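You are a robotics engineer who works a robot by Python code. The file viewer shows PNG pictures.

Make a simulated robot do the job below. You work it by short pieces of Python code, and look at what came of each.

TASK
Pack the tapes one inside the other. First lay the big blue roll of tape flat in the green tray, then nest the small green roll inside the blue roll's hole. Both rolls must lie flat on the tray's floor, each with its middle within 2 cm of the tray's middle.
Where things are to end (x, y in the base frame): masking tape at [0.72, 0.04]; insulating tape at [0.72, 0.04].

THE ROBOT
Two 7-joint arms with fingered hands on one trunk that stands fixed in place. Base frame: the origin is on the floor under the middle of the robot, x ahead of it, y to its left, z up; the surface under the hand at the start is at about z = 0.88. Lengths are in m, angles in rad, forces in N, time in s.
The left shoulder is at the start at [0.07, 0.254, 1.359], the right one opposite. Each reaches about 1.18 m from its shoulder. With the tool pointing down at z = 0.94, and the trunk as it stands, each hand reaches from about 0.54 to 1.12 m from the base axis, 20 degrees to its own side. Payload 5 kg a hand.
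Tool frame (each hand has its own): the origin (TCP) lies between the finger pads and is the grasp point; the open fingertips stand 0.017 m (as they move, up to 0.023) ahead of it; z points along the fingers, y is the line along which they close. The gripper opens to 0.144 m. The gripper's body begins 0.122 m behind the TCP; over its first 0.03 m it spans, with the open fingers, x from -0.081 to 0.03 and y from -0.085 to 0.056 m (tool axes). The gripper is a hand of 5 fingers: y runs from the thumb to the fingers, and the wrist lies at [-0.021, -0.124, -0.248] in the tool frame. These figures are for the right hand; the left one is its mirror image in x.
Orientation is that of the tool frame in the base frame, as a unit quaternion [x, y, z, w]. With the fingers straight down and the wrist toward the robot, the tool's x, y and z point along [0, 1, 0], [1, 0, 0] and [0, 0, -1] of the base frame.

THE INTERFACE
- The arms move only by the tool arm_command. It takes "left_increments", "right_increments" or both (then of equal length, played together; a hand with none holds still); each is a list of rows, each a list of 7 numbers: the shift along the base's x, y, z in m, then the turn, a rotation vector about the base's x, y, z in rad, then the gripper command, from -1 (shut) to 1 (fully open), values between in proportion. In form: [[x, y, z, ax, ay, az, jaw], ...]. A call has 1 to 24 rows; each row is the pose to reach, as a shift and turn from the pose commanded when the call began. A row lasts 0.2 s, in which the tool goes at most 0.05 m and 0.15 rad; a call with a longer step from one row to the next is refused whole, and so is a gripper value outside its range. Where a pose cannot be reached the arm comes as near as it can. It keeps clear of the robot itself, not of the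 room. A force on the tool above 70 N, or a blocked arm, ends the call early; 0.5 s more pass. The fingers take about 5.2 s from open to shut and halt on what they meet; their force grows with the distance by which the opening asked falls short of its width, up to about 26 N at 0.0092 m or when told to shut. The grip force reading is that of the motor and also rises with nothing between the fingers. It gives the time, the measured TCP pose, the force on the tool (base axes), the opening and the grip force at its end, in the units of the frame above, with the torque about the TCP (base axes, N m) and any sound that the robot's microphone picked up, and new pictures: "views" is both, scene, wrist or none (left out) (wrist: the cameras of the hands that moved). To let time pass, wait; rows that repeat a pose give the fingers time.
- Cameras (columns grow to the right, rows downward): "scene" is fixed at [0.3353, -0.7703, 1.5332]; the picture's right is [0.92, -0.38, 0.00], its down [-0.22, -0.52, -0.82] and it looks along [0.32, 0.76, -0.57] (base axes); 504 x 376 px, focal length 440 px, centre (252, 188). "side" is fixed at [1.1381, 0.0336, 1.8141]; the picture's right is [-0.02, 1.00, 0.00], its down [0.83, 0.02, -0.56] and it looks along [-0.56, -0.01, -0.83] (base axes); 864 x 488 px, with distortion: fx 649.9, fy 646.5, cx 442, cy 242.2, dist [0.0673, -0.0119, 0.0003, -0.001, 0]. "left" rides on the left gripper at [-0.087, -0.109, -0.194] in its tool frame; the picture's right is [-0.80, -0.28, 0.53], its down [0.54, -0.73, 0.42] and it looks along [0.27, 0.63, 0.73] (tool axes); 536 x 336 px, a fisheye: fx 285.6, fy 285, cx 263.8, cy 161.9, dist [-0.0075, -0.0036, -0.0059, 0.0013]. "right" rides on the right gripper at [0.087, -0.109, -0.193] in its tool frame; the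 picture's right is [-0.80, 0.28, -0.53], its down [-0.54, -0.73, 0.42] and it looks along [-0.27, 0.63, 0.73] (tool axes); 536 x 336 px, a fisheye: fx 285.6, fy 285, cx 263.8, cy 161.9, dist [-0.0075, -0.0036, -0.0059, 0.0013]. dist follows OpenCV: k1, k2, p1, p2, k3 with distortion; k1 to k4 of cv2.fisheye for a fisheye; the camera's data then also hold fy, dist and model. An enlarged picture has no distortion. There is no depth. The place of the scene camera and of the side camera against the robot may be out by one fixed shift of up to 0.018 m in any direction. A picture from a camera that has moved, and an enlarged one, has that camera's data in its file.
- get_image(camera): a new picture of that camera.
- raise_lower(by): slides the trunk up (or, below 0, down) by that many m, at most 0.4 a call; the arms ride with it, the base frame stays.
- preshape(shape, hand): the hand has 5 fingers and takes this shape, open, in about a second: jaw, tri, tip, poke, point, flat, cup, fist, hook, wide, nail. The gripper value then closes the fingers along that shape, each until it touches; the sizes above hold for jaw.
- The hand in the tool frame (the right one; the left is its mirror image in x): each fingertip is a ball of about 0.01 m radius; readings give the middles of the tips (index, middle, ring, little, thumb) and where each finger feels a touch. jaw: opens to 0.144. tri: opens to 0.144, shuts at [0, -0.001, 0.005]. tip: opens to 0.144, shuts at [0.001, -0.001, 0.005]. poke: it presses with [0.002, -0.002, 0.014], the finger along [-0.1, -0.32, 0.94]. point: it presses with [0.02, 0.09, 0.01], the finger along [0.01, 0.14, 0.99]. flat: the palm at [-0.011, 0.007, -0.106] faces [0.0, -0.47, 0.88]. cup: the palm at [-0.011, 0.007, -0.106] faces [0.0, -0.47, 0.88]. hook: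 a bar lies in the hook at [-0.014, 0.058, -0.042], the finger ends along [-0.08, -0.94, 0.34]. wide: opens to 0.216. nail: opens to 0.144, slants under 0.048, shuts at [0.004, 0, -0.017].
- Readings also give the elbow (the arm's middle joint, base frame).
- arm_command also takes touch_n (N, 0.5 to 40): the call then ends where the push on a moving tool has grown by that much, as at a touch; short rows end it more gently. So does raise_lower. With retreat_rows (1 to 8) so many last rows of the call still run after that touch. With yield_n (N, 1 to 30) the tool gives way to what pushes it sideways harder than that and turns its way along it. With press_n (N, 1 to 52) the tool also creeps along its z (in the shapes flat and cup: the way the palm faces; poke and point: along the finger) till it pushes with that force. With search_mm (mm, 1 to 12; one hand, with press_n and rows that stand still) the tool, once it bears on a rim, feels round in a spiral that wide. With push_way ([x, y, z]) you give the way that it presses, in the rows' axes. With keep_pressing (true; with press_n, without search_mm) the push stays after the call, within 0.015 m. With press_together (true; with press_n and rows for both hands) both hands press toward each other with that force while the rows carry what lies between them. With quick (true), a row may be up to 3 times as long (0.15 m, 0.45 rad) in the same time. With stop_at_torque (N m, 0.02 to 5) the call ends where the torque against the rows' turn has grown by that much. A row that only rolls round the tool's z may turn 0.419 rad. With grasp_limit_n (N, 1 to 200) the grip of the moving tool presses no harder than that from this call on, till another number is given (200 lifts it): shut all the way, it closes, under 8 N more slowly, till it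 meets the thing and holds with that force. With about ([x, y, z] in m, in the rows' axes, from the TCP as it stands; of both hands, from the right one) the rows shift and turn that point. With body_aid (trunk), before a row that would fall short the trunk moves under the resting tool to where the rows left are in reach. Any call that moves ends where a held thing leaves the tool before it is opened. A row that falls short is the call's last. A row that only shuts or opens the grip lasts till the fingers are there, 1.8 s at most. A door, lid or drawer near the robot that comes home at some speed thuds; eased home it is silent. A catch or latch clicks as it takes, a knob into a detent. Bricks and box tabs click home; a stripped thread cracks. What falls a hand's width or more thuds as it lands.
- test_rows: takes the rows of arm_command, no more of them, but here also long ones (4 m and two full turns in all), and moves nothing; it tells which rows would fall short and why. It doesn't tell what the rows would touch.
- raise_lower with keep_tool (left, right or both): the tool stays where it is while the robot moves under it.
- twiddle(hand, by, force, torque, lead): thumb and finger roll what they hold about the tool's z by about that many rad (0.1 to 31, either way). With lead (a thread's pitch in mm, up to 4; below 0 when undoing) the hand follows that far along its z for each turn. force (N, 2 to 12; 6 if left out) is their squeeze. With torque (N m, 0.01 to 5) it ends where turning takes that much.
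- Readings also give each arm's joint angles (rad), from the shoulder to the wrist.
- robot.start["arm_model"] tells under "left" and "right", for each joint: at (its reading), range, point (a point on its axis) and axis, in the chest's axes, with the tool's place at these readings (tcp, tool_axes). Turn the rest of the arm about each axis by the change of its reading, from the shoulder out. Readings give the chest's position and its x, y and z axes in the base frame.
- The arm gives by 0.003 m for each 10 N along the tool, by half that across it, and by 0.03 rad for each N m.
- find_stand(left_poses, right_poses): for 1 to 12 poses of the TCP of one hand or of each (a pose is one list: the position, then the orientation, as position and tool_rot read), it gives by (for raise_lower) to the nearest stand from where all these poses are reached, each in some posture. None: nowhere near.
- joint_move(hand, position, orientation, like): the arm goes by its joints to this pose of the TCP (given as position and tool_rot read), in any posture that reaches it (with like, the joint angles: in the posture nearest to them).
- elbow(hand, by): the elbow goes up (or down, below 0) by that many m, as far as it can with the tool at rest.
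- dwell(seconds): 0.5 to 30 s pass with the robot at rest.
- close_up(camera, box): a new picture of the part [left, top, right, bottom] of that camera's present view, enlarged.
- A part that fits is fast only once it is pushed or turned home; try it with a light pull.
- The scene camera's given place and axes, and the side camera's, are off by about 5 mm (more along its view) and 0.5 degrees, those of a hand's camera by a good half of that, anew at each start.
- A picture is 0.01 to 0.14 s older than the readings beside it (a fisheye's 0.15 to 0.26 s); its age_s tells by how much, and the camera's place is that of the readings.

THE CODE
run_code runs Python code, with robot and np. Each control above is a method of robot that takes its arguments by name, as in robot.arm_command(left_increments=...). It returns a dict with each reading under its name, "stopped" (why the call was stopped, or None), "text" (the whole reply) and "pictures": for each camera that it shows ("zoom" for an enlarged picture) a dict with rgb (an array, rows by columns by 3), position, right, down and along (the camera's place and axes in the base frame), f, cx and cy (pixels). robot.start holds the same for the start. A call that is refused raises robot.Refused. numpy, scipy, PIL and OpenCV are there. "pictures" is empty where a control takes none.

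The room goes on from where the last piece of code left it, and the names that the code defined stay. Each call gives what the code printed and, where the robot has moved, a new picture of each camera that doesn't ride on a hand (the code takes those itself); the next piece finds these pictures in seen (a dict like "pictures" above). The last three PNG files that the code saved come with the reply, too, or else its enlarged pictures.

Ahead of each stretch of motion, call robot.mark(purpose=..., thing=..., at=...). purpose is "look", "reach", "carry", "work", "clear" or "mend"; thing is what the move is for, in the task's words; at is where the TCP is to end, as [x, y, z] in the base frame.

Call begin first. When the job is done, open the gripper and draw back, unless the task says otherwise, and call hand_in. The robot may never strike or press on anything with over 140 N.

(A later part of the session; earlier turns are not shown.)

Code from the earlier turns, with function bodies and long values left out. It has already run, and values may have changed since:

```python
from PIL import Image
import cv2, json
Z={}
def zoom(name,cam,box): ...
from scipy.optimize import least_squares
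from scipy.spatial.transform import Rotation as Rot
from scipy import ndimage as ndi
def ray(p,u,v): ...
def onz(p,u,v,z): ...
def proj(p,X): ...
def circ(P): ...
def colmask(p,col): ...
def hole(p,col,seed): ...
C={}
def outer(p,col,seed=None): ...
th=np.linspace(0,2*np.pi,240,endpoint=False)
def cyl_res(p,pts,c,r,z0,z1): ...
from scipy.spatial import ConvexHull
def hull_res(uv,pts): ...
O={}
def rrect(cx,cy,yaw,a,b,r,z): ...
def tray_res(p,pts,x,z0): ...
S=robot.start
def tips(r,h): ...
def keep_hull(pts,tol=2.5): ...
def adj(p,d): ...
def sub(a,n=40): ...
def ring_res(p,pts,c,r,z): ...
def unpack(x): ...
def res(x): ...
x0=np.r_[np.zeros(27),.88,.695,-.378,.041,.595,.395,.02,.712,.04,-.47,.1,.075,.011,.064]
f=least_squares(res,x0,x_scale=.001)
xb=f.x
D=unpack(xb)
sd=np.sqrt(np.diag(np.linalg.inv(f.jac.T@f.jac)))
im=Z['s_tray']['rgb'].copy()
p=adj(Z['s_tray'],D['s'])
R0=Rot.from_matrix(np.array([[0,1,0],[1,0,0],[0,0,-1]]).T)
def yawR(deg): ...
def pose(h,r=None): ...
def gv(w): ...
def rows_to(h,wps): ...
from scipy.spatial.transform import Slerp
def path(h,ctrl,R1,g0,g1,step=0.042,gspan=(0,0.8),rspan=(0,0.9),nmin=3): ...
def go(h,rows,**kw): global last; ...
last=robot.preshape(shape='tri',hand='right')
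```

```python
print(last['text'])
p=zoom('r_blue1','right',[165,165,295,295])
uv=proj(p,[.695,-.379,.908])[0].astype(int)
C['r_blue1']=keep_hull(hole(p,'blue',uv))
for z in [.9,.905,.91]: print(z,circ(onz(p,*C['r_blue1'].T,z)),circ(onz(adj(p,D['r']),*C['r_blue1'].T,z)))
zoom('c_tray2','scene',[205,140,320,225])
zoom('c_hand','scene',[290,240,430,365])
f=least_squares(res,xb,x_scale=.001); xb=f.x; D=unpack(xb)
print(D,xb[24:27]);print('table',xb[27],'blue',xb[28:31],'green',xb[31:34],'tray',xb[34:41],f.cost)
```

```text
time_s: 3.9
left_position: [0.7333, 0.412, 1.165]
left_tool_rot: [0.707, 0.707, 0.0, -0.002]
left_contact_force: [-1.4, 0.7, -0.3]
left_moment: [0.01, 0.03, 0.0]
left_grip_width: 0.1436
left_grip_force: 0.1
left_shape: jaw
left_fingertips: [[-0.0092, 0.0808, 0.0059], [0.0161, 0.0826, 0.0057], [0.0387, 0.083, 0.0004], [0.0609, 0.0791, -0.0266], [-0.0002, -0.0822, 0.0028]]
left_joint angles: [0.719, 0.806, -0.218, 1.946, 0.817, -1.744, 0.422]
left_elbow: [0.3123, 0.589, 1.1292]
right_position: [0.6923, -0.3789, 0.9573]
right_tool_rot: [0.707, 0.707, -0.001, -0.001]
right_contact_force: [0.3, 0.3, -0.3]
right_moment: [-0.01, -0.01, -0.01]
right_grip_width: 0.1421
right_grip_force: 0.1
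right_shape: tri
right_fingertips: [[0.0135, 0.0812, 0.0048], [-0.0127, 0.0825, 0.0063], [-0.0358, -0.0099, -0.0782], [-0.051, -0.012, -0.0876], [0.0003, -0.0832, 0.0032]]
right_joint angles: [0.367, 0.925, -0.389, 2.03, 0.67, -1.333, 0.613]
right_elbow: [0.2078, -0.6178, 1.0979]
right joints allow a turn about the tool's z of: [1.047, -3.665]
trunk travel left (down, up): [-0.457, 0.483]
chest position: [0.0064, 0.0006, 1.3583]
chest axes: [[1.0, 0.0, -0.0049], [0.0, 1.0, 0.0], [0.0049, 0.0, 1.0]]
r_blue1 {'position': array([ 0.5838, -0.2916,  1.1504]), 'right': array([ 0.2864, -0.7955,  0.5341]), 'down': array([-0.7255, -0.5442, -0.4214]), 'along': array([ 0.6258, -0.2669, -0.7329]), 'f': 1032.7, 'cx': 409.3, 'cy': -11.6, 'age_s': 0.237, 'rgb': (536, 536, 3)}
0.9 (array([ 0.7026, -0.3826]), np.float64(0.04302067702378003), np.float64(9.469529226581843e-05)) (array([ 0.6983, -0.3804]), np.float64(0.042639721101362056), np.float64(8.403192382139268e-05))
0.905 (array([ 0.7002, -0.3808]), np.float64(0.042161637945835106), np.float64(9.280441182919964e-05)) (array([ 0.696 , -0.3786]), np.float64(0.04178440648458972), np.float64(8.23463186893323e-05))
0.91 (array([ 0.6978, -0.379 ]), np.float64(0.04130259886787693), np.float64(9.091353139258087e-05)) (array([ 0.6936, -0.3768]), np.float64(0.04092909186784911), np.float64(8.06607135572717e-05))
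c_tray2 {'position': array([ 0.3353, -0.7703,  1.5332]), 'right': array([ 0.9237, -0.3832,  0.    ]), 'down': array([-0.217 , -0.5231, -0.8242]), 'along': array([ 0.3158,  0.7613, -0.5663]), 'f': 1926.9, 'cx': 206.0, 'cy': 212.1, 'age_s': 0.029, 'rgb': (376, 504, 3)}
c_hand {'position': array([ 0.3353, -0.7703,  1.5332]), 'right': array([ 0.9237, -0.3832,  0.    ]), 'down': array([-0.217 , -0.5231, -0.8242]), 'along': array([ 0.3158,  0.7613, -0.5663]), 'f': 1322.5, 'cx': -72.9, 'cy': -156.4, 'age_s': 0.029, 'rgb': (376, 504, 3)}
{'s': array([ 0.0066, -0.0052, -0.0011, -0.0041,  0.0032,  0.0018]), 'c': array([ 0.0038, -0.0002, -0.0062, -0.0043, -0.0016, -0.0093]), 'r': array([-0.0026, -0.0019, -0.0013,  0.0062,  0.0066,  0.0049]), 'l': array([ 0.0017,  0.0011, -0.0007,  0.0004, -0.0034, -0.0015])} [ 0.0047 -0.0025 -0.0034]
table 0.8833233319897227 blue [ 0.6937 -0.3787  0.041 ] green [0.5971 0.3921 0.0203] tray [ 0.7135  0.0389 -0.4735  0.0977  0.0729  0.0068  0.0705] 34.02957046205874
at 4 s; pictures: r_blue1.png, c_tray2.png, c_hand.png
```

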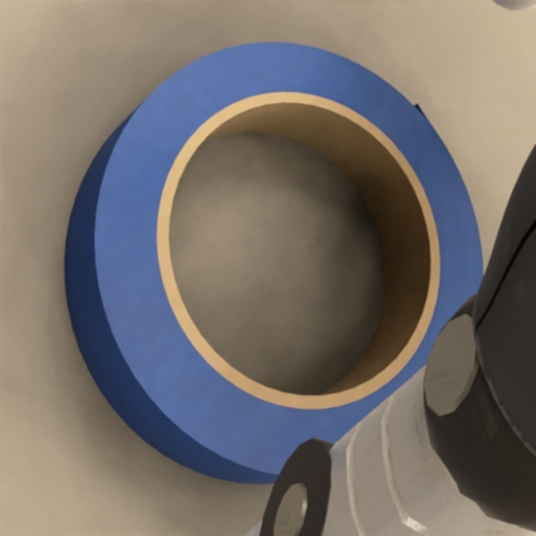

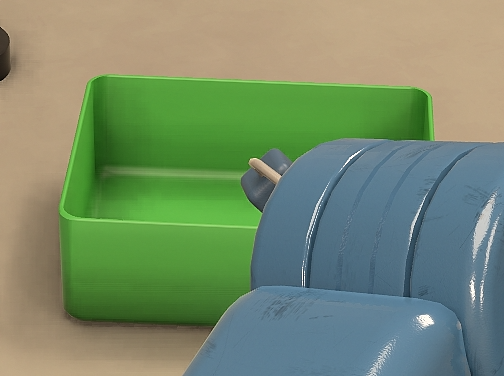

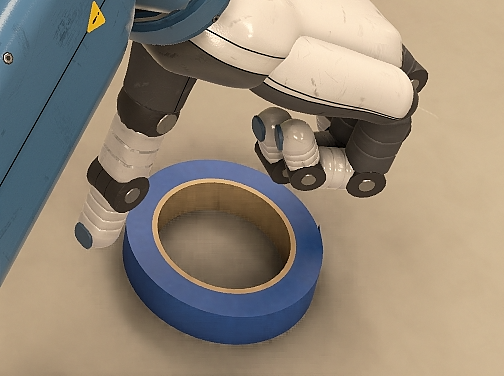

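```python
rows=path('right',[[.695,-.379,.903]],yawR(0),1,gv(.132),step=0.025)
rows.append(rows[-1][:6]+[gv(.098)])
go('right',rows,grasp_limit_n=14,views='wrist')
print(last['text'])
Image.fromarray(last['pictures']['right']['rgb']).resize((1072,672),Image.LANCZOS).save('w.png')
zoom('c_hand','scene',[290,260,430,376]);zoom('s_hand','side',[100,260,260,400])
```

```text
stopped: None t 6.6
  position [0.6961, -0.3786, 0.9136]
  tool_rot [0.707, 0.707, -0.014, -0.015]
  contact_force [-6.1, -1.5, 25.4]
  moment [-0.04, 1.69, 0.04]
  grip_width 0.1002
  grip_force 0.1
  fingertips [[0.013, 0.059, 0.0064], [-0.013, 0.0598, 0.0044], [-0.035, -0.0101, -0.0788], [-0.0522, -0.0115, -0.09], [-0.0017, -0.0662, 0.0034]]
  right_touch [None, None, None, None, [-0.0022, -0.0657, 0.0107]]
time_s: 6.6
left_position: [0.7326, 0.4133, 1.1662]
left_tool_rot: [0.707, 0.707, -0.001, -0.001]
left_contact_force: [-0.2, 0.1, 0.6]
left_moment: [0.0, 0.0, -0.01]
left_grip_width: 0.1436
left_grip_force: 0.0
left_shape: jaw
left_fingertips: [[-0.0092, 0.0808, 0.0059], [0.0161, 0.0826, 0.0057], [0.0387, 0.083, 0.0004], [0.0609, 0.0791, -0.0266], [-0.0002, -0.0822, 0.0028]]
left_joint angles: [0.719, 0.806, -0.22, 1.943, 0.817, -1.742, 0.421]
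left_elbow: [0.3123, 0.589, 1.1292]
right_position: [0.6961, -0.3786, 0.9136]
right_tool_rot: [0.707, 0.707, -0.014, -0.015]
right_contact_force: [-6.1, -1.5, 25.4]
right_moment: [-0.04, 1.69, 0.04]
right_grip_width: 0.1002
right_grip_force: 0.1
right_shape: tri
right_fingertips: [[0.013, 0.059, 0.0064], [-0.013, 0.0598, 0.0044], [-0.035, -0.0101, -0.0788], [-0.0522, -0.0115, -0.09], [-0.0017, -0.0662, 0.0034]]
right_touch: [-, -, -, -, [-0.0022, -0.0657, 0.0107]]
right_joint angles: [0.361, 0.888, -0.426, 1.951, 0.654, -1.3, 0.579]
right_elbow: [0.2104, -0.6089, 1.0845]
right joints allow a turn about the tool's z of: [1.222, -3.665]
trunk travel left (down, up): [-0.457, 0.483]
chest position: [0.0035, 0.0012, 1.3596]
chest axes: [[1.0, 0.0, -0.0028], [0.0, 1.0, -0.001], [0.0028, 0.001, 1.0]]
c_hand {'position': array([ 0.3353, -0.7703,  1.5332]), 'right': array([ 0.9237, -0.3832,  0.    ]), 'down': array([-0.217 , -0.5231, -0.8242]), 'along': array([ 0.3158,  0.7613, -0.5663]), 'f': 1425.1, 'cx': -98.1, 'cy': -233.4, 'age_s': 0.028, 'rgb': (376, 504, 3)}
s_hand {'position': array([1.1381, 0.0336, 1.8141]), 'right': array([-0.0219,  0.9998,  0.    ]), 'down': array([ 0.8288,  0.0181, -0.5592]), 'along': array([-0.5591, -0.0122, -0.829 ]), 'f': 2265.8, 'cx': 1331.3, 'cy': -61.3, 'age_s': 0.017, 'rgb': (486, 864, 3)}
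at 7 s; pictures: scene, side, w.png, c_hand.png, s_hand.png
```

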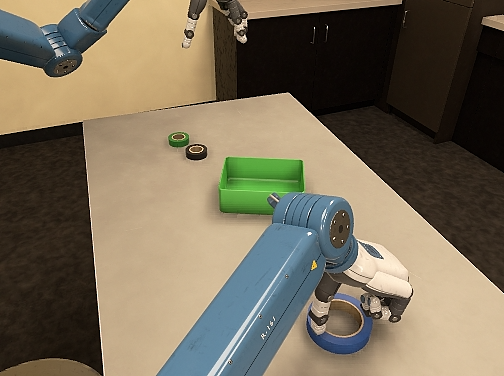

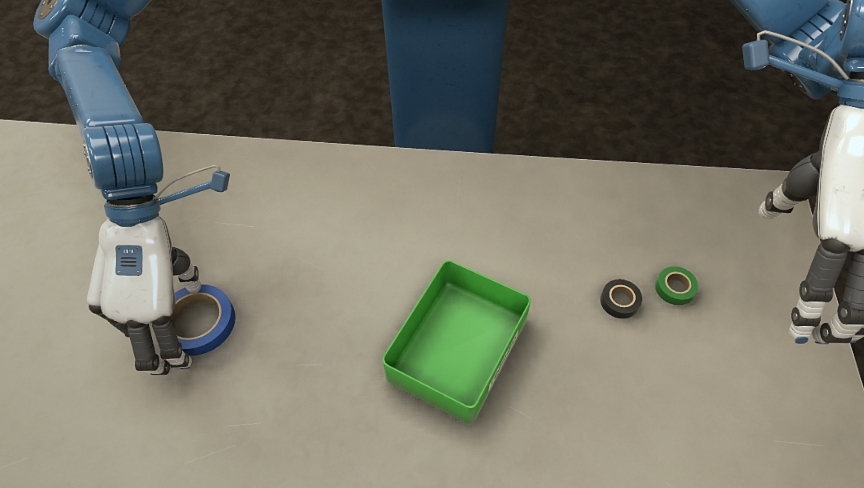

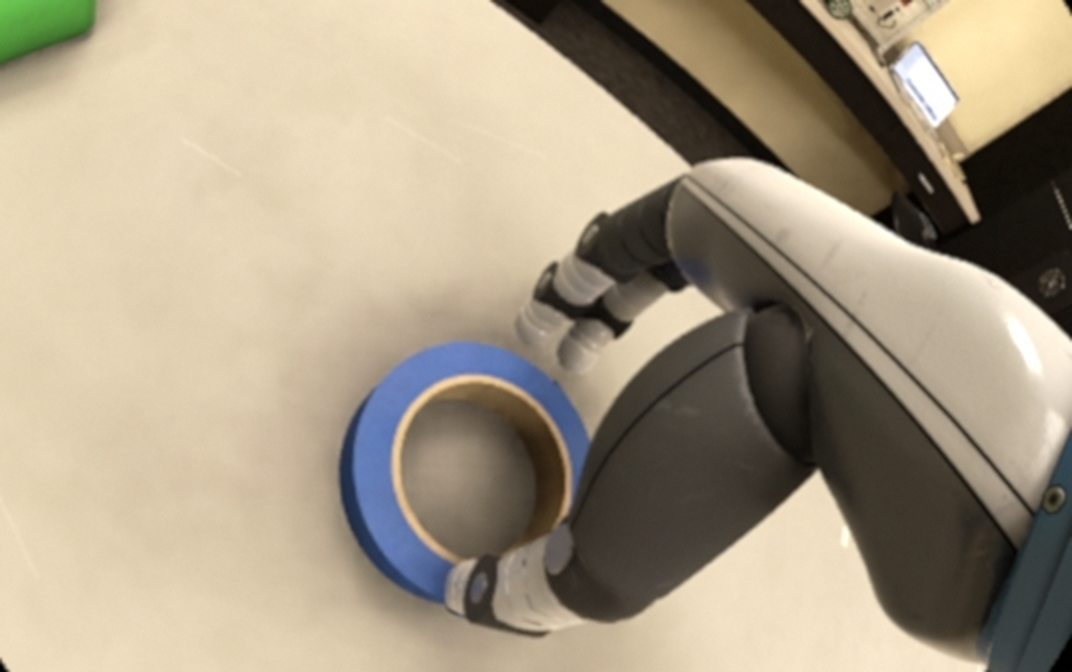

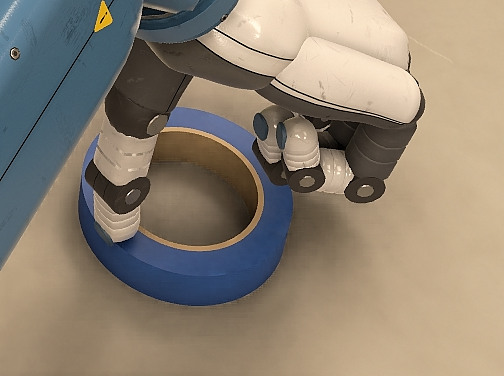

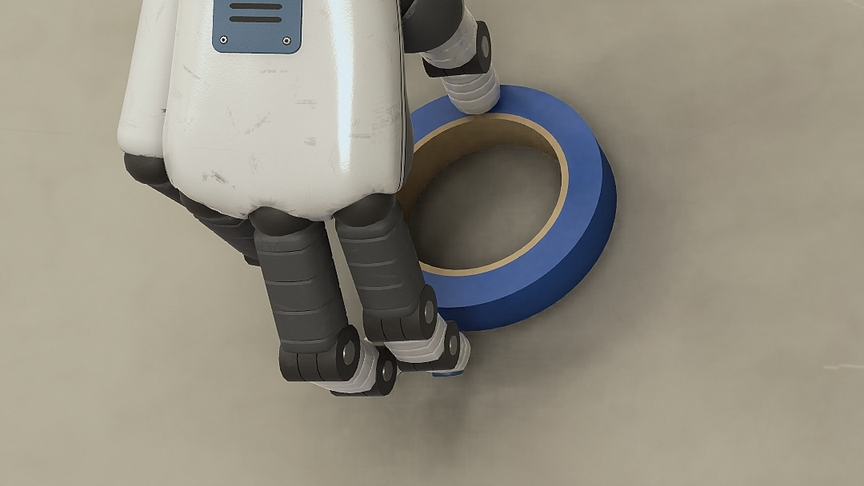

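```python
print(np.array(rows))
print(tips(last,'right'))
p=zoom('r_blue2','right',[160,155,320,315])
for n in ['s_hand','c_hand','r_blue2']:
    q=adj(Z[n],D[n[0]]); im=q['rgb'].copy()
    for c,col in [((.694,-.379),(255,0,0)),((.677,-.371),(0,255,0))]:
        for r in [.041,.056]:
            cv2.polylines(im,[proj(q,np.c_[c[0]+r*np.cos(th),c[1]+r*np.sin(th),.908+0*th]).round().astype(np.int32)],True,col,1)
    for uv in proj(q,tips(last,'right')): cv2.circle(im,tuple(int(a) for a in uv),3,(255,255,0),-1)
    Image.fromarray(im).save('o_'+n+'.png')
```

```text
[[ 0.0004 -0.     -0.0091  0.     -0.0005  0.      0.9653]
 [ 0.0015 -0.0001 -0.0294  0.     -0.0017  0.      0.8872]
 [ 0.0024 -0.0001 -0.0475  0.     -0.0028  0.      0.8333]
 [ 0.0027 -0.0001 -0.0543  0.     -0.0028  0.      0.8333]
 [ 0.0027 -0.0001 -0.0543  0.     -0.0028  0.      0.3611]]
[[ 0.7548 -0.3656  0.9048]
 [ 0.7557 -0.3916  0.9067]
 [ 0.6892 -0.4137  0.9927]
 [ 0.6883 -0.4309  1.0039]
 [ 0.6298 -0.3803  0.9129]]
r_blue2 {'position': array([ 0.5954, -0.2908,  1.1126]), 'right': array([ 0.3076, -0.7957,  0.5216]), 'down': array([-0.7424, -0.5437, -0.3916]), 'along': array([ 0.5952, -0.2668, -0.7581]), 'f': 816.1, 'cx': 351.4, 'cy': 20.5, 'age_s': 0.236, 'rgb': (536, 536, 3)}
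at 7 s; pictures: o_s_hand.png, o_c_hand.png, o_r_blue2.png
```

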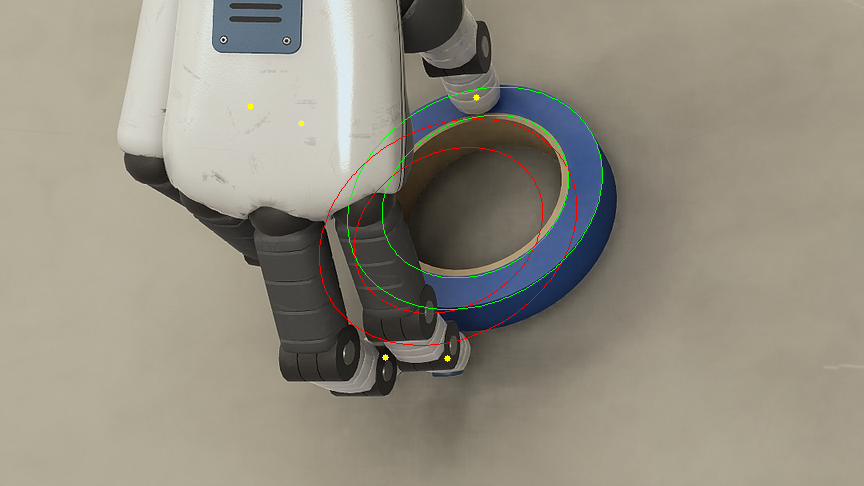

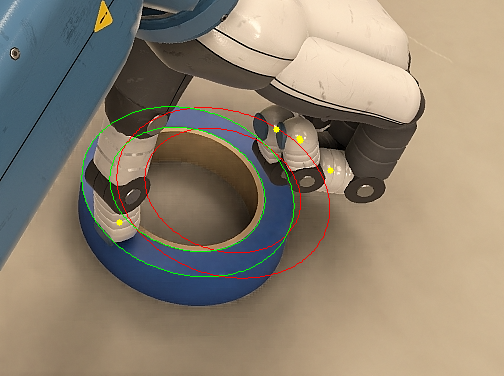

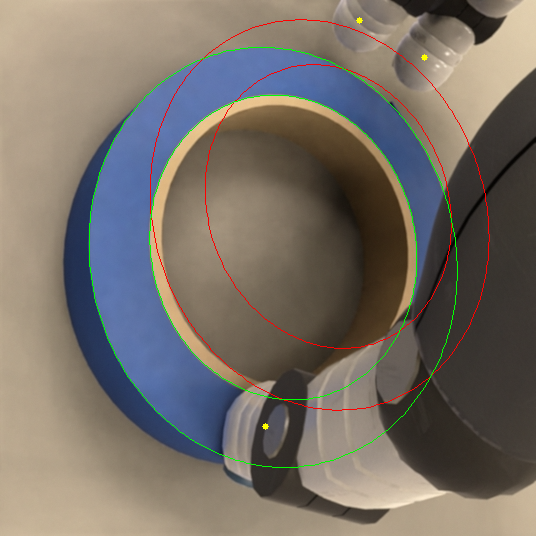

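```python
robot.mark(purpose='mend',thing='big blue roll of masking tape',at=[0.678,-0.371,0.931])
rows=[[0,0,.012,0,0,0,gv(.1)],[-.001,0,.024,0,0,0,1],[-.004,.002,.028,0,0,0,1],[-.009,.004,.029,0,0,0,1],[-.013,.006,.029,0,0,0,1],[-.016,.0075,.0285,0,0,0,1],[-.017,.008,.028,0,0,0,1]]
go('right',rows)
def overlay(n,h,circles):
    q=adj(Z[n],D[n[0]]); im=q['rgb'].copy()
    for c,r in circles:
        cv2.polylines(im,[proj(q,np.c_[c[0]+r*np.cos(th),c[1]+r*np.sin(th),c[2]+0*th]).round().astype(np.int32)],True,(255,0,0),1)
    for uv in proj(q,tips(last,h)): cv2.circle(im,tuple(int(a) for a in uv),3,(255,255,0),-1)
    Image.fromarray(im).save(n+'.png')
def zoom(name,cam,box):
    p=robot.close_up(camera=cam,box=box)['pictures']['zoom']; Z[name]=p
    Image.fromarray(p['rgb']).save(name+'.png'); return p
zoom('r_b','right',[150,120,360,336]);zoom('c_hand','scene',[290,260,430,376]);zoom('s_hand','side',[100,250,260,390])
for n in ['r_b','c_hand','s_hand']: overlay(n,'right',[((.677,-.371,.908),.056)])
print(tips(last,'right'))
```

```text
stopped: None t 8.3
  position [0.6811, -0.3695, 0.9312]
  tool_rot [0.708, 0.707, 0.002, 0.001]
  contact_force [-0.8, 0.3, -0.2]
  moment [0.02, 0.0, 0.0]
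  grip_width 0.1382
  grip_force 0.0
  fingertips [[0.0133, 0.0802, 0.0049], [-0.013, 0.0824, 0.0059], [-0.035, -0.0101, -0.0788], [-0.0522, -0.0111, -0.0866], [0.0, -0.0834, 0.0025]]
[[ 0.7613 -0.3563  0.9267]
 [ 0.7635 -0.3826  0.9256]
 [ 0.6706 -0.4046  1.0099]
 [ 0.6696 -0.4218  1.0177]
 [ 0.5977 -0.3694  0.9283]]
at 8 s; pictures: scene, side, r_b.png, c_hand.png, s_hand.png
```

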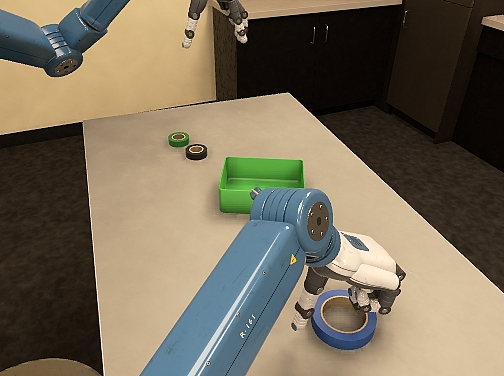

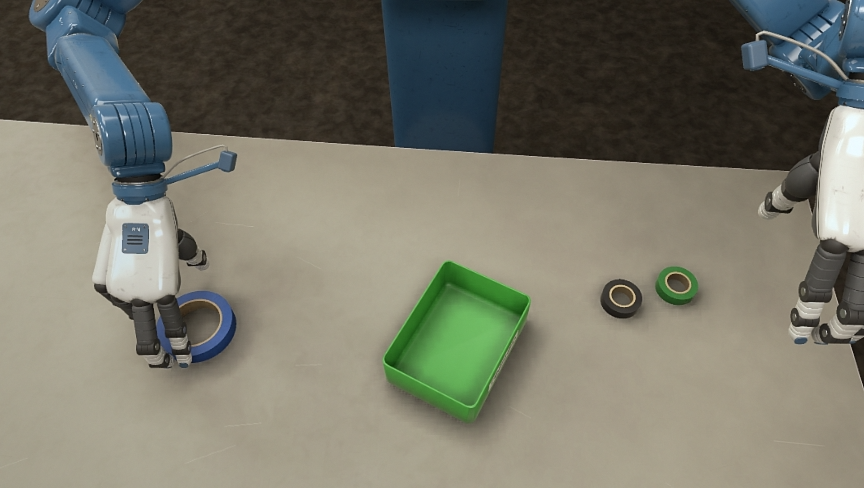

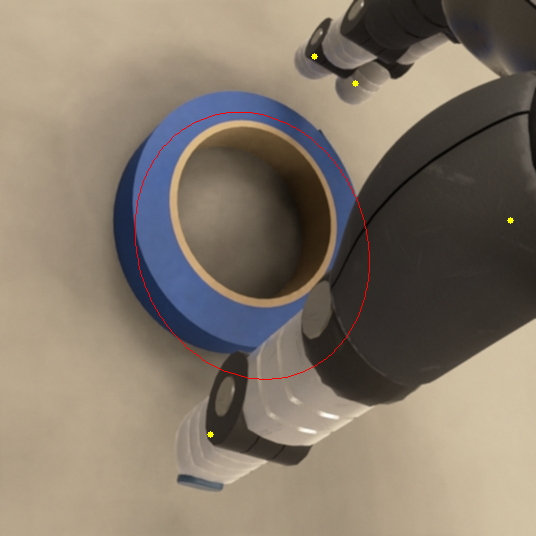

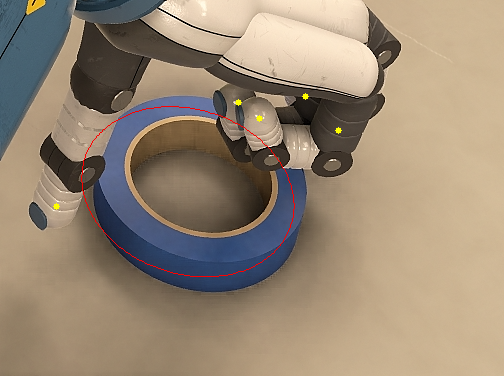

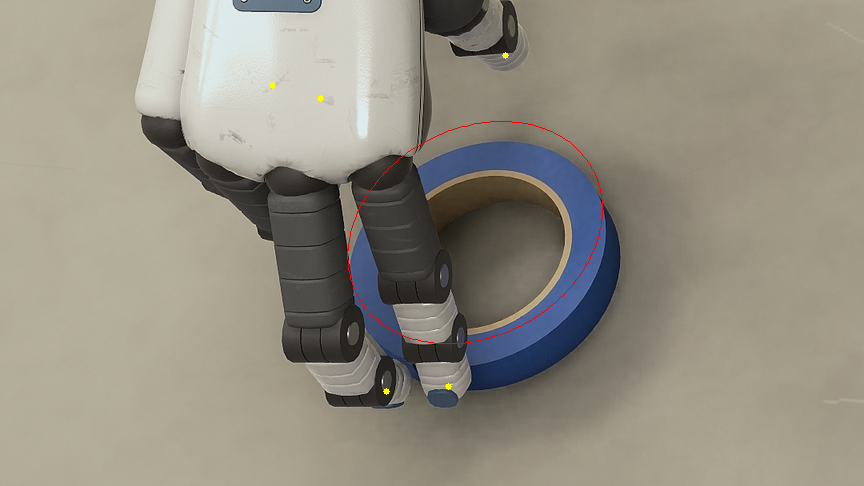

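```python
def core_edge(p,col,c,r,z,n=90,w=0.006):
    """radial search for the tape/core border near a guessed circle"""
    m=colmask(p,col).astype(float); out=[]
    for a in np.linspace(0,2*np.pi,n,endpoint=False):
        rr=np.linspace(r+w,r-w,61); X=np.c_[c[0]+rr*np.cos(a),c[1]+rr*np.sin(a),z+0*rr]
        uv=proj(p,X); v=ndi.map_coordinates(m,[uv[:,1]-.5,uv[:,0]-.5],order=1)
        if v[:5].min()>.5 and v.min()<.5: out.append(uv[np.argmax(v<.5)])
    return np.array(out)
def fitring(n,col,c,r,z,raw=False,w=0.006):
    p=Z[n] if raw else adj(Z[n],D[n[0]])
    for i in range(3):
        e=core_edge(p,col,c,r,z,w=w); P=onz(p,*e.T,z)
        f=least_squares(lambda x:np.linalg.norm(P[:,:2]-x[:2],axis=1)-x[2],[*c,r],loss='cauchy',f_scale=.0003); c=f.x[:2]
    return f.x,e
for n in ['r_b','c_hand','s_hand']:
    x,e=fitring(n,'blue',(.688,-.367),.041,.908); print(n,x,len(e))
```

```text
r_b [ 0.686  -0.365   0.0409] 73
c_hand [ 0.6885 -0.367   0.0411] 75
s_hand [ 0.6881 -0.3675  0.0414] 69
at 8 s; pictures: none, as the robot has not moved
```

```python
robot.mark(purpose='reach',thing='big blue roll of masking tape',at=[0.688,-0.3665,0.902])
rows=path('right',[[.688,-.3665,.928],[.688,-.3665,.92],[.688,-.3665,.902]],yawR(0),1,1,step=0.008)
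go('right',rows,touch_n=5)
zoom('r_b','right',[150,120,360,336]);zoom('c_hand','scene',[290,260,430,376]);zoom('s_hand','side',[100,250,260,390])
for n in ['r_b','c_hand','s_hand']: overlay(n,'right',[((.6875,-.3665,.908),.056)])
print(tips(last,'right'))
```

```text
stopped: None t 10.4
  position [0.6876, -0.3664, 0.9011]
  tool_rot [0.708, 0.707, 0.002, 0.0]
  contact_force [0.6, 0.9, -0.3]
  moment [0.02, 0.03, 0.04]
  grip_width 0.1382
  grip_force 0.1
  fingertips [[0.0133, 0.0802, 0.0049], [-0.013, 0.0824, 0.0059], [-0.035, -0.0101, -0.0788], [-0.0522, -0.0111, -0.0866], [0.0, -0.0834, 0.0025]]
[[ 0.7678 -0.3532  0.8965]
 [ 0.77   -0.3795  0.8954]
 [ 0.6772 -0.4016  0.9798]
 [ 0.6762 -0.4188  0.9875]
 [ 0.6042 -0.3663  0.8984]]
at 10 s; pictures: scene, side, r_b.png, c_hand.png, s_hand.png
```

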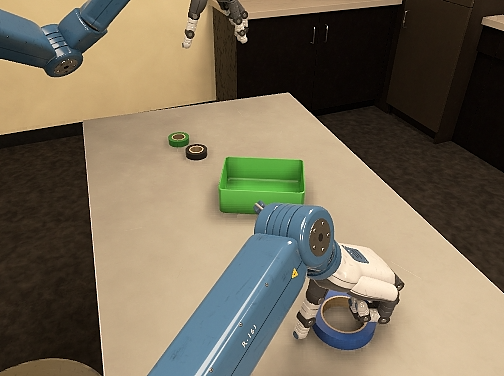

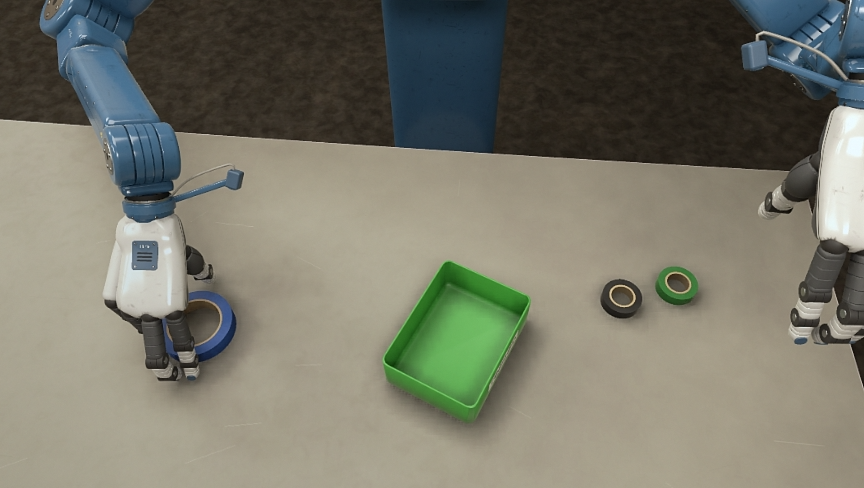

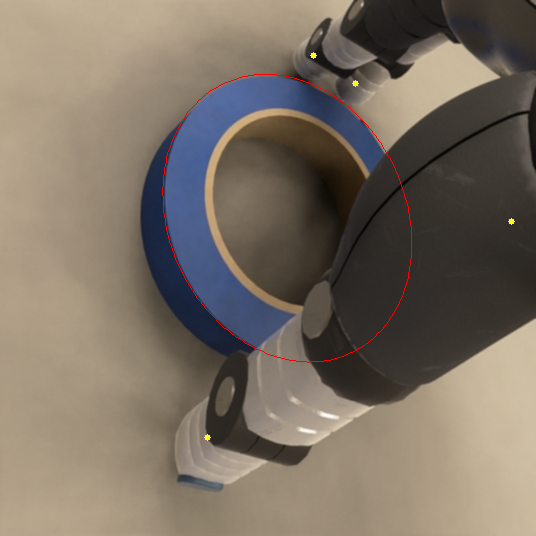

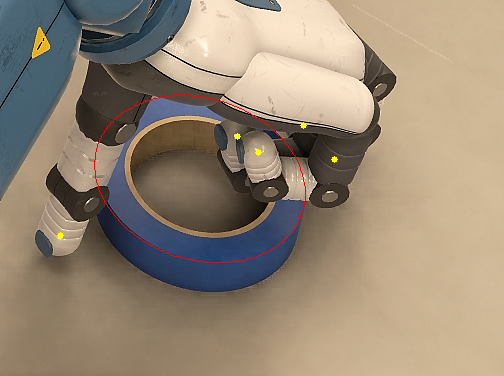

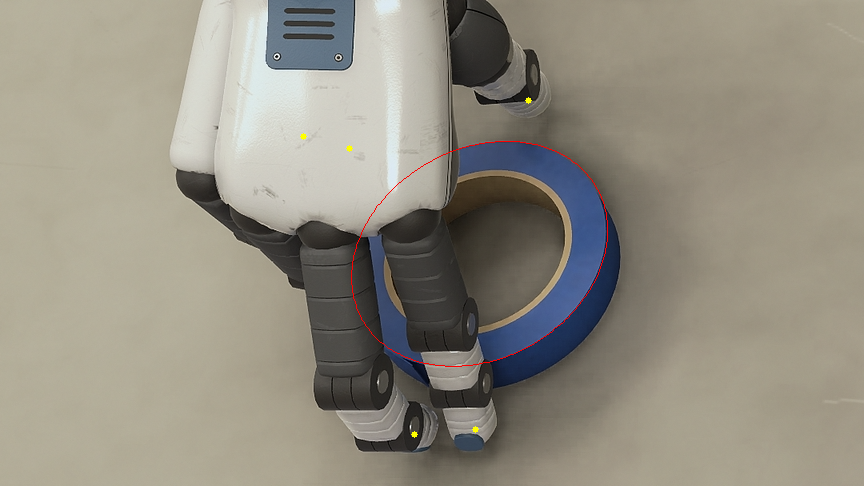

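```python
go('right',[[0,0,0,0,0,0,gv(.096)]],grasp_limit_n=14)
zoom('r_b','right',[150,120,360,336]);zoom('c_hand','scene',[290,260,430,376]);zoom('s_hand','side',[100,250,260,390])
for n in ['r_b','c_hand','s_hand']:
    overlay(n,'right',[((.6875,-.3665,.908),.056)])
    x,e=fitring(n,'blue',(.688,-.367),.041,.908); print(n,x,len(e))
print(tips(last,'right'))
```

```text
stopped: None t 12.2
  position [0.6876, -0.3666, 0.9014]
  tool_rot [0.708, 0.707, 0.002, 0.0]
  contact_force [0.2, -0.6, 1.5]
  moment [0.02, 0.02, -0.03]
  grip_width 0.1053
  grip_force 14.2
  fingertips [[0.0121, 0.0639, 0.0065], [-0.0133, 0.0627, 0.0065], [-0.0357, -0.0089, -0.0886], [-0.0518, -0.0102, -0.0963], [0.0003, -0.0609, 0.0048]]
  right_touch [[0.0119, 0.056, 0.0057], [-0.0122, 0.0553, 0.0054], None, None, [0.0004, -0.0531, 0.0048]]
r_b [ 0.6868 -0.3668  0.0408] 57
c_hand [ 0.6876 -0.3672  0.0412] 49
s_hand [ 0.6871 -0.3677  0.0414] 54
[[ 0.7515 -0.3546  0.8951]
 [ 0.7503 -0.38    0.895 ]
 [ 0.6784 -0.4025  0.9899]
 [ 0.6771 -0.4187  0.9975]
 [ 0.6267 -0.3662  0.8964]]
at 12 s; pictures: scene, side, r_b.png, c_hand.png, s_hand.png
```

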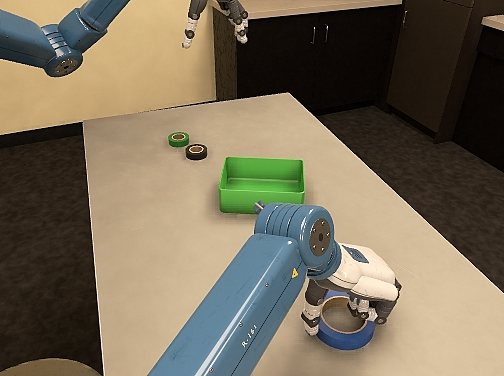

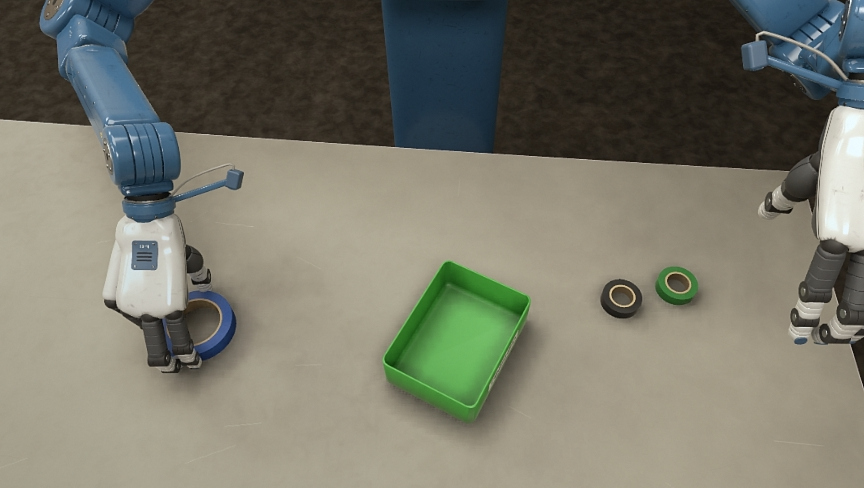

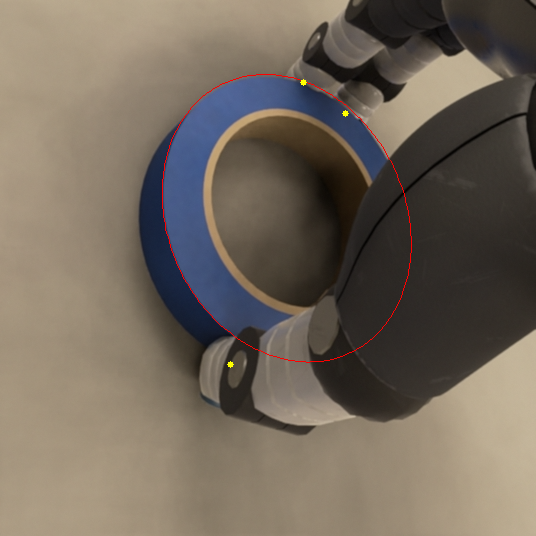

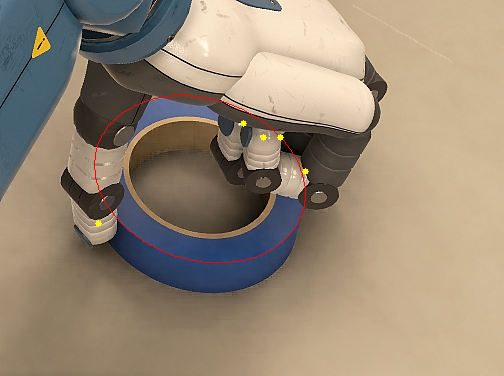

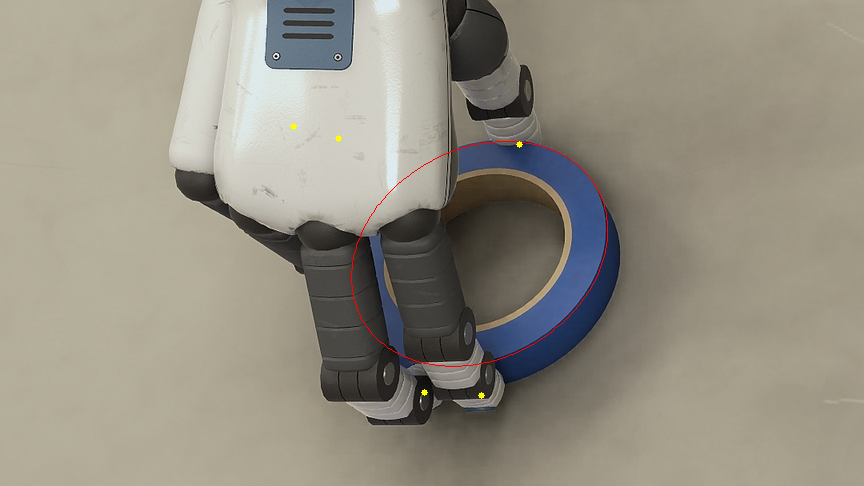

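```python
p0,r0=pose('right')
def on_toolx(n,uv,x,h='right'):
    p0,r0=pose(h)
    q=adj(Z[n],D[n[0]]); o=r0.inv().apply(q['position']-p0); d=r0.inv().apply(ray(q,*uv)[0]); return o+d*(x-o[0])/d[0]
def tri(obs):
    A=np.zeros((3,3));b=np.zeros(3)
    for n,uv in obs:
        q=adj(Z[n],D[n[0]]); d=ray(q,*uv)[0]; M=np.eye(3)-np.outer(d,d); A+=M;b+=M@q['position']
    return np.linalg.solve(A,b)
print('idx DIP',r0.inv().apply(tri([('s_hand',(488,377)),('r_b',(315,42))])-p0))
print('idx PIP',r0.inv().apply(tri([('s_hand',(468,333)),('r_b',(355,10))])-p0))
for x in [-.002,-.006]: print('mid',on_toolx('s_hand',(386,377),x),on_toolx('s_hand',(424,402),x))
for x in [-.06,-.065,-.07]: print('little',on_toolx('c_hand',(318,197),x),on_toolx('c_hand',(263,181),x))
print('thumb',on_toolx('c_hand',(104,204),-.012))
T=np.array([.7145,.0385]); ty=-.4735
def tray_margin(P,rad):
    d=np.atleast_2d(P)[:,:2]-T; u=d@[np.cos(ty),np.sin(ty)]; v=d@[-np.sin(ty),np.cos(ty)]
    return np.minimum(.095-abs(u),.070-abs(v))-rad
```

```text
idx DIP [ 0.023   0.0657 -0.0176]
idx PIP [ 0.0237  0.0604 -0.0496]
mid [-0.002   0.0843 -0.0576] [-0.002   0.0774 -0.0169]
mid [-0.006   0.0805 -0.0491] [-0.006   0.0735 -0.008 ]
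little [-0.06    0.0259 -0.0446] [-0.06   -0.0122 -0.0752]
little [-0.065   0.0204 -0.0531] [-0.065  -0.0171 -0.0832]
little [-0.07    0.015  -0.0616] [-0.07   -0.022  -0.0913]
thumb [-0.012  -0.0675 -0.0291]
at 12 s; pictures: none, as the robot has not moved
```

```python
K=np.array([[-.027,.097,0],[-.004,.097,0],[.024,.085,0],[.002,.085,0],[.012,-.086,0],[-.012,-.086,0],[-.07,.033,0],[-.07,0,0]])
for yaw in [-27,0,5,10,15,20]:
    for sh in [0,.004]:
        R=yawR(yaw); c=np.r_[T,0]-R.apply([0,sh,0])
        print(yaw,sh,c,tray_margin(c+R.apply(K),0))
```

```text
-27 0 [0.7145 0.0385 0.    ] [-0.0021 -0.002   0.0101  0.01    0.009   0.009   0.0001  0.    ]
-27 0.004 [0.7109 0.0403 0.    ] [ 0.0019  0.002   0.0141  0.014   0.005   0.005   0.0001 -0.    ]
0 0 [0.7145 0.0385 0.    ] [-0.0036  0.0068  0.0099  0.0203  0.013   0.0201  0.0227  0.0077]
0 0.004 [0.7105 0.0385 0.    ] [-0.0001  0.0104  0.0117  0.0238  0.0094  0.0183  0.0209  0.0059]
5 0 [0.7145 0.0385 0.    ] [-0.0015  0.0107  0.0045  0.0231  0.0158  0.0141  0.0283  0.0107]
5 0.004 [0.7105 0.0382 0.    ] [0.0019 0.0141 0.0066 0.0252 0.0124 0.012  0.0261 0.0086]
10 0 [0.7145 0.0385 0.    ] [ 0.0014  0.0146 -0.0004  0.0171  0.0192  0.0085  0.0264  0.0142]
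10 0.004 [0.7106 0.0378 0.    ] [0.0046 0.0171 0.002  0.0195 0.016  0.0061 0.0296 0.0118]
15 0 [0.7145 0.0385 0.    ] [ 0.005   0.0079 -0.0048  0.0115  0.0212  0.0034  0.0236  0.0181]
15 0.004 [0.7106 0.0375 0.    ] [ 0.0079  0.0106 -0.0021  0.0142  0.0185  0.0007  0.0265  0.0154]
20 0 [0.7145 0.0385 0.    ] [ 0.0092  0.0016 -0.0086  0.0063  0.0151 -0.0012  0.0212  0.0224]
20 0.004 [0.7107 0.0371 0.    ] [ 0.0119  0.0046 -0.0057  0.0093  0.0122 -0.0041  0.024   0.0194]
at 12 s; pictures: none, as the robot has not moved
```

```python
robot.mark(purpose='carry',thing='big blue roll of masking tape',at=[0.711,0.038,0.904])
G=gv(.096)
rows=path('right',[[.688,-.367,1.06],[.711,.038,1.08],[.711,.038,.988]],yawR(8),G,G,step=.038,rspan=(.15,.85))
print(len(rows))
go('right',rows,views='wrist')
Image.fromarray(last['pictures']['right']['rgb']).resize((1072,672),Image.LANCZOS).save('w.png')
zoom('c_t','scene',[190,100,340,230]);zoom('s_t','side',[350,220,560,430])
```

```text
15
stopped: None t 16.2
  position [0.7126, 0.0379, 0.9867]
  tool_rot [0.654, 0.757, 0.0, -0.001]
  contact_force [-0.2, -0.1, -1.2]
  moment [0.03, 0.0, -0.02]
  grip_width 0.1055
  grip_force 13.9
  fingertips [[0.0113, 0.0631, 0.0057], [-0.0133, 0.0627, 0.0065], [-0.0365, -0.0074, -0.0929], [-0.0534, -0.008, -0.101], [0.0003, -0.0609, 0.0048]]
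  right_touch [[0.012, 0.0562, 0.0059], [-0.0126, 0.0546, 0.005], None, None, [-0.0001, -0.0532, 0.0053]]
at 16 s; pictures: scene, side, w.png, c_t.png, s_t.png
```

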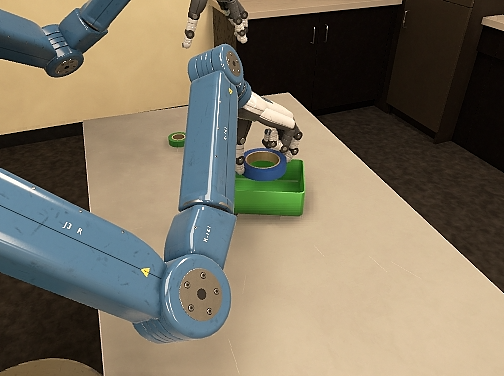

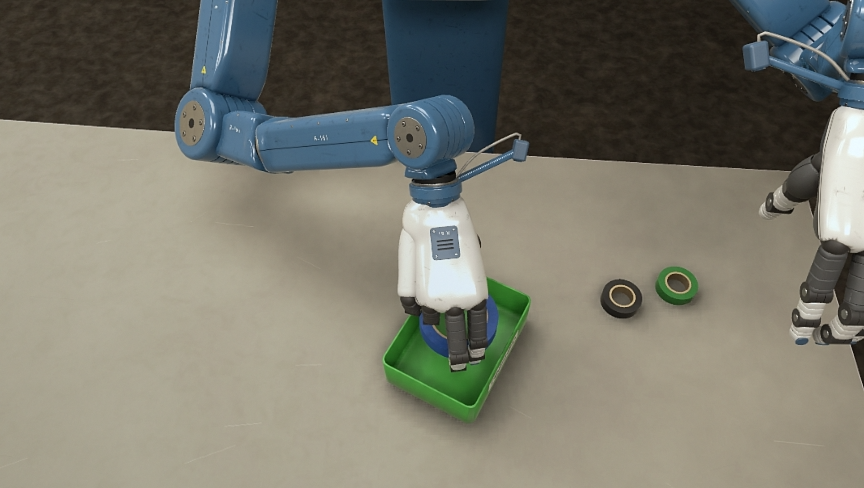

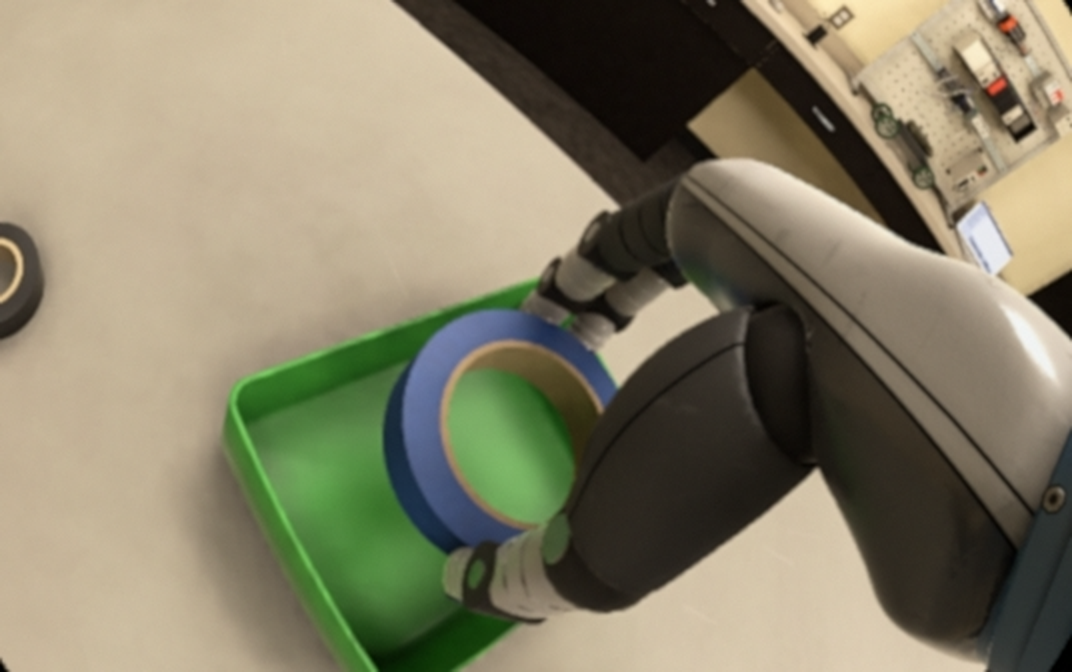

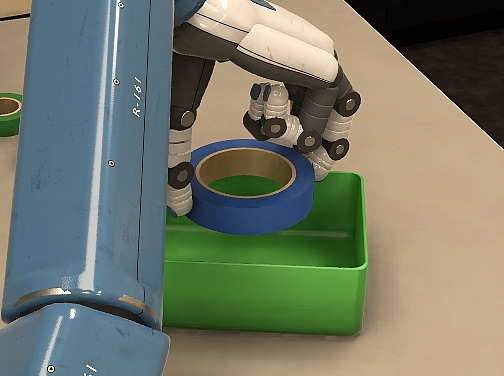

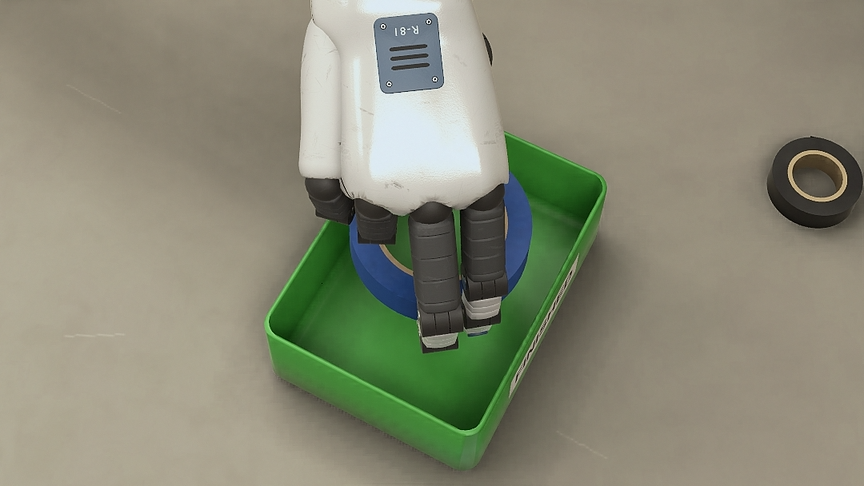

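```python
def cam(n):
    p=Z[n]; d=D[n[0]].copy()
    if n[0] in 'rl':
        ref=Z['right0' if n[0]=='r' else 'left0']
        M=np.array([p[k] for k in ['right','down','along']]).T@np.array([ref[k] for k in ['right','down','along']])
        d=np.r_[M@d[:3],M@d[3:]]
    return adj(p,d)
zoom('r_t','right',[100,120,330,336])
p0,r0=pose('right')
print(np.degrees((r0*R0.inv()).as_rotvec()))
for n in ['r_t','c_t','s_t']:
    q=cam(n); im=q['rgb'].copy()
    for z in [xb[27],xb[27]+xb[40]]: cv2.polylines(im,[proj(q,rrect(*xb[34:40],z)).round().astype(np.int32)],True,(255,0,0),1)
    for r in [.041,.056]: cv2.polylines(im,[proj(q,p0+r0.apply(np.c_[r*np.cos(th),r*np.sin(th),-.0066+0*th])).round().astype(np.int32)],True,(255,255,0),1)
    Image.fromarray(im).save(n+'.png')
print(tray_margin(p0+r0.apply(K),0))
```

```text
[0.0811 0.0811 8.3501]
[0.0018 0.0151 0.0025 0.0204 0.0166 0.0089 0.0289 0.0116]
at 16 s; pictures: r_t.png, c_t.png, s_t.png
```

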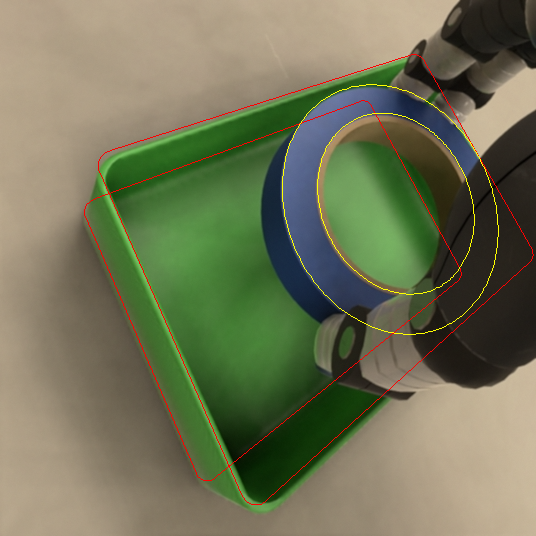

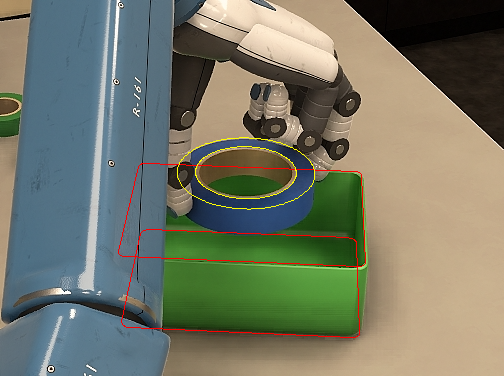

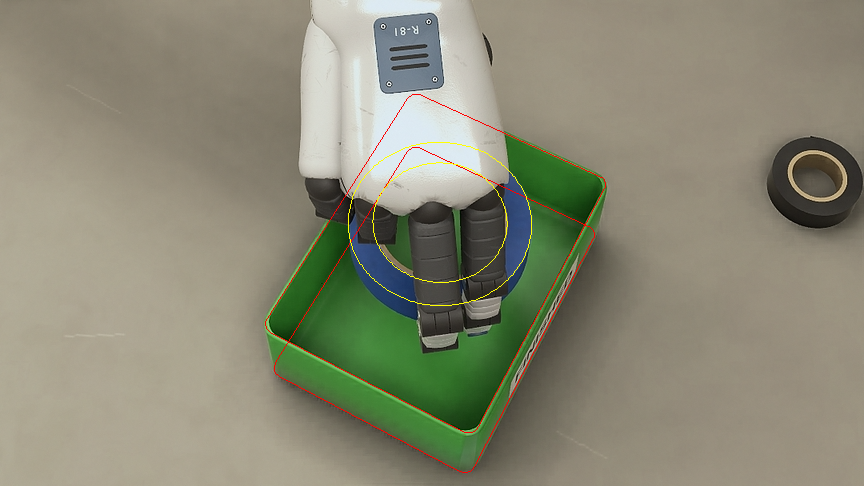

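```python
zs=np.r_[np.linspace(.9867,.9117,16)[1:],.908,.905,.9025,.900]
wps=[([np.interp(z,[.96,.9867],[.7108,.7126]),np.interp(z,[.96,.9867],[.0372,.0379]),z],r0,G) for z in zs]
go('right',rows_to('right',wps),touch_n=4,views='wrist')
Image.fromarray(last['pictures']['right']['rgb']).resize((1072,672),Image.LANCZOS).save('w.png')
zoom('c_t','scene',[190,100,340,230]);zoom('s_t','side',[350,220,560,430])
```

```text
stopped: stopped in row 19 (right hand): the force on the tool changed by as much as was asked; the commanded pose now lies on the row's line, as far along as the tool got t 20.7
  position [0.7089, 0.0364, 0.9054]
  tool_rot [0.654, 0.756, -0.002, 0.001]
  contact_force [0.1, -0.1, 0.9]
  moment [0.0, 0.0, 0.02]
  grip_width 0.105
  grip_force 13.7
  fingertips [[0.0113, 0.0631, 0.0057], [-0.0128, 0.0635, 0.0044], [-0.0365, -0.0074, -0.0929], [-0.0534, -0.008, -0.101], [0.0003, -0.0609, 0.0048]]
  right_touch [[0.0125, 0.056, 0.0059], [-0.0125, 0.0547, 0.0053], None, None, [-0.0001, -0.0539, 0.0044]]
at 21 s; pictures: scene, side, w.png, c_t.png, s_t.png
```

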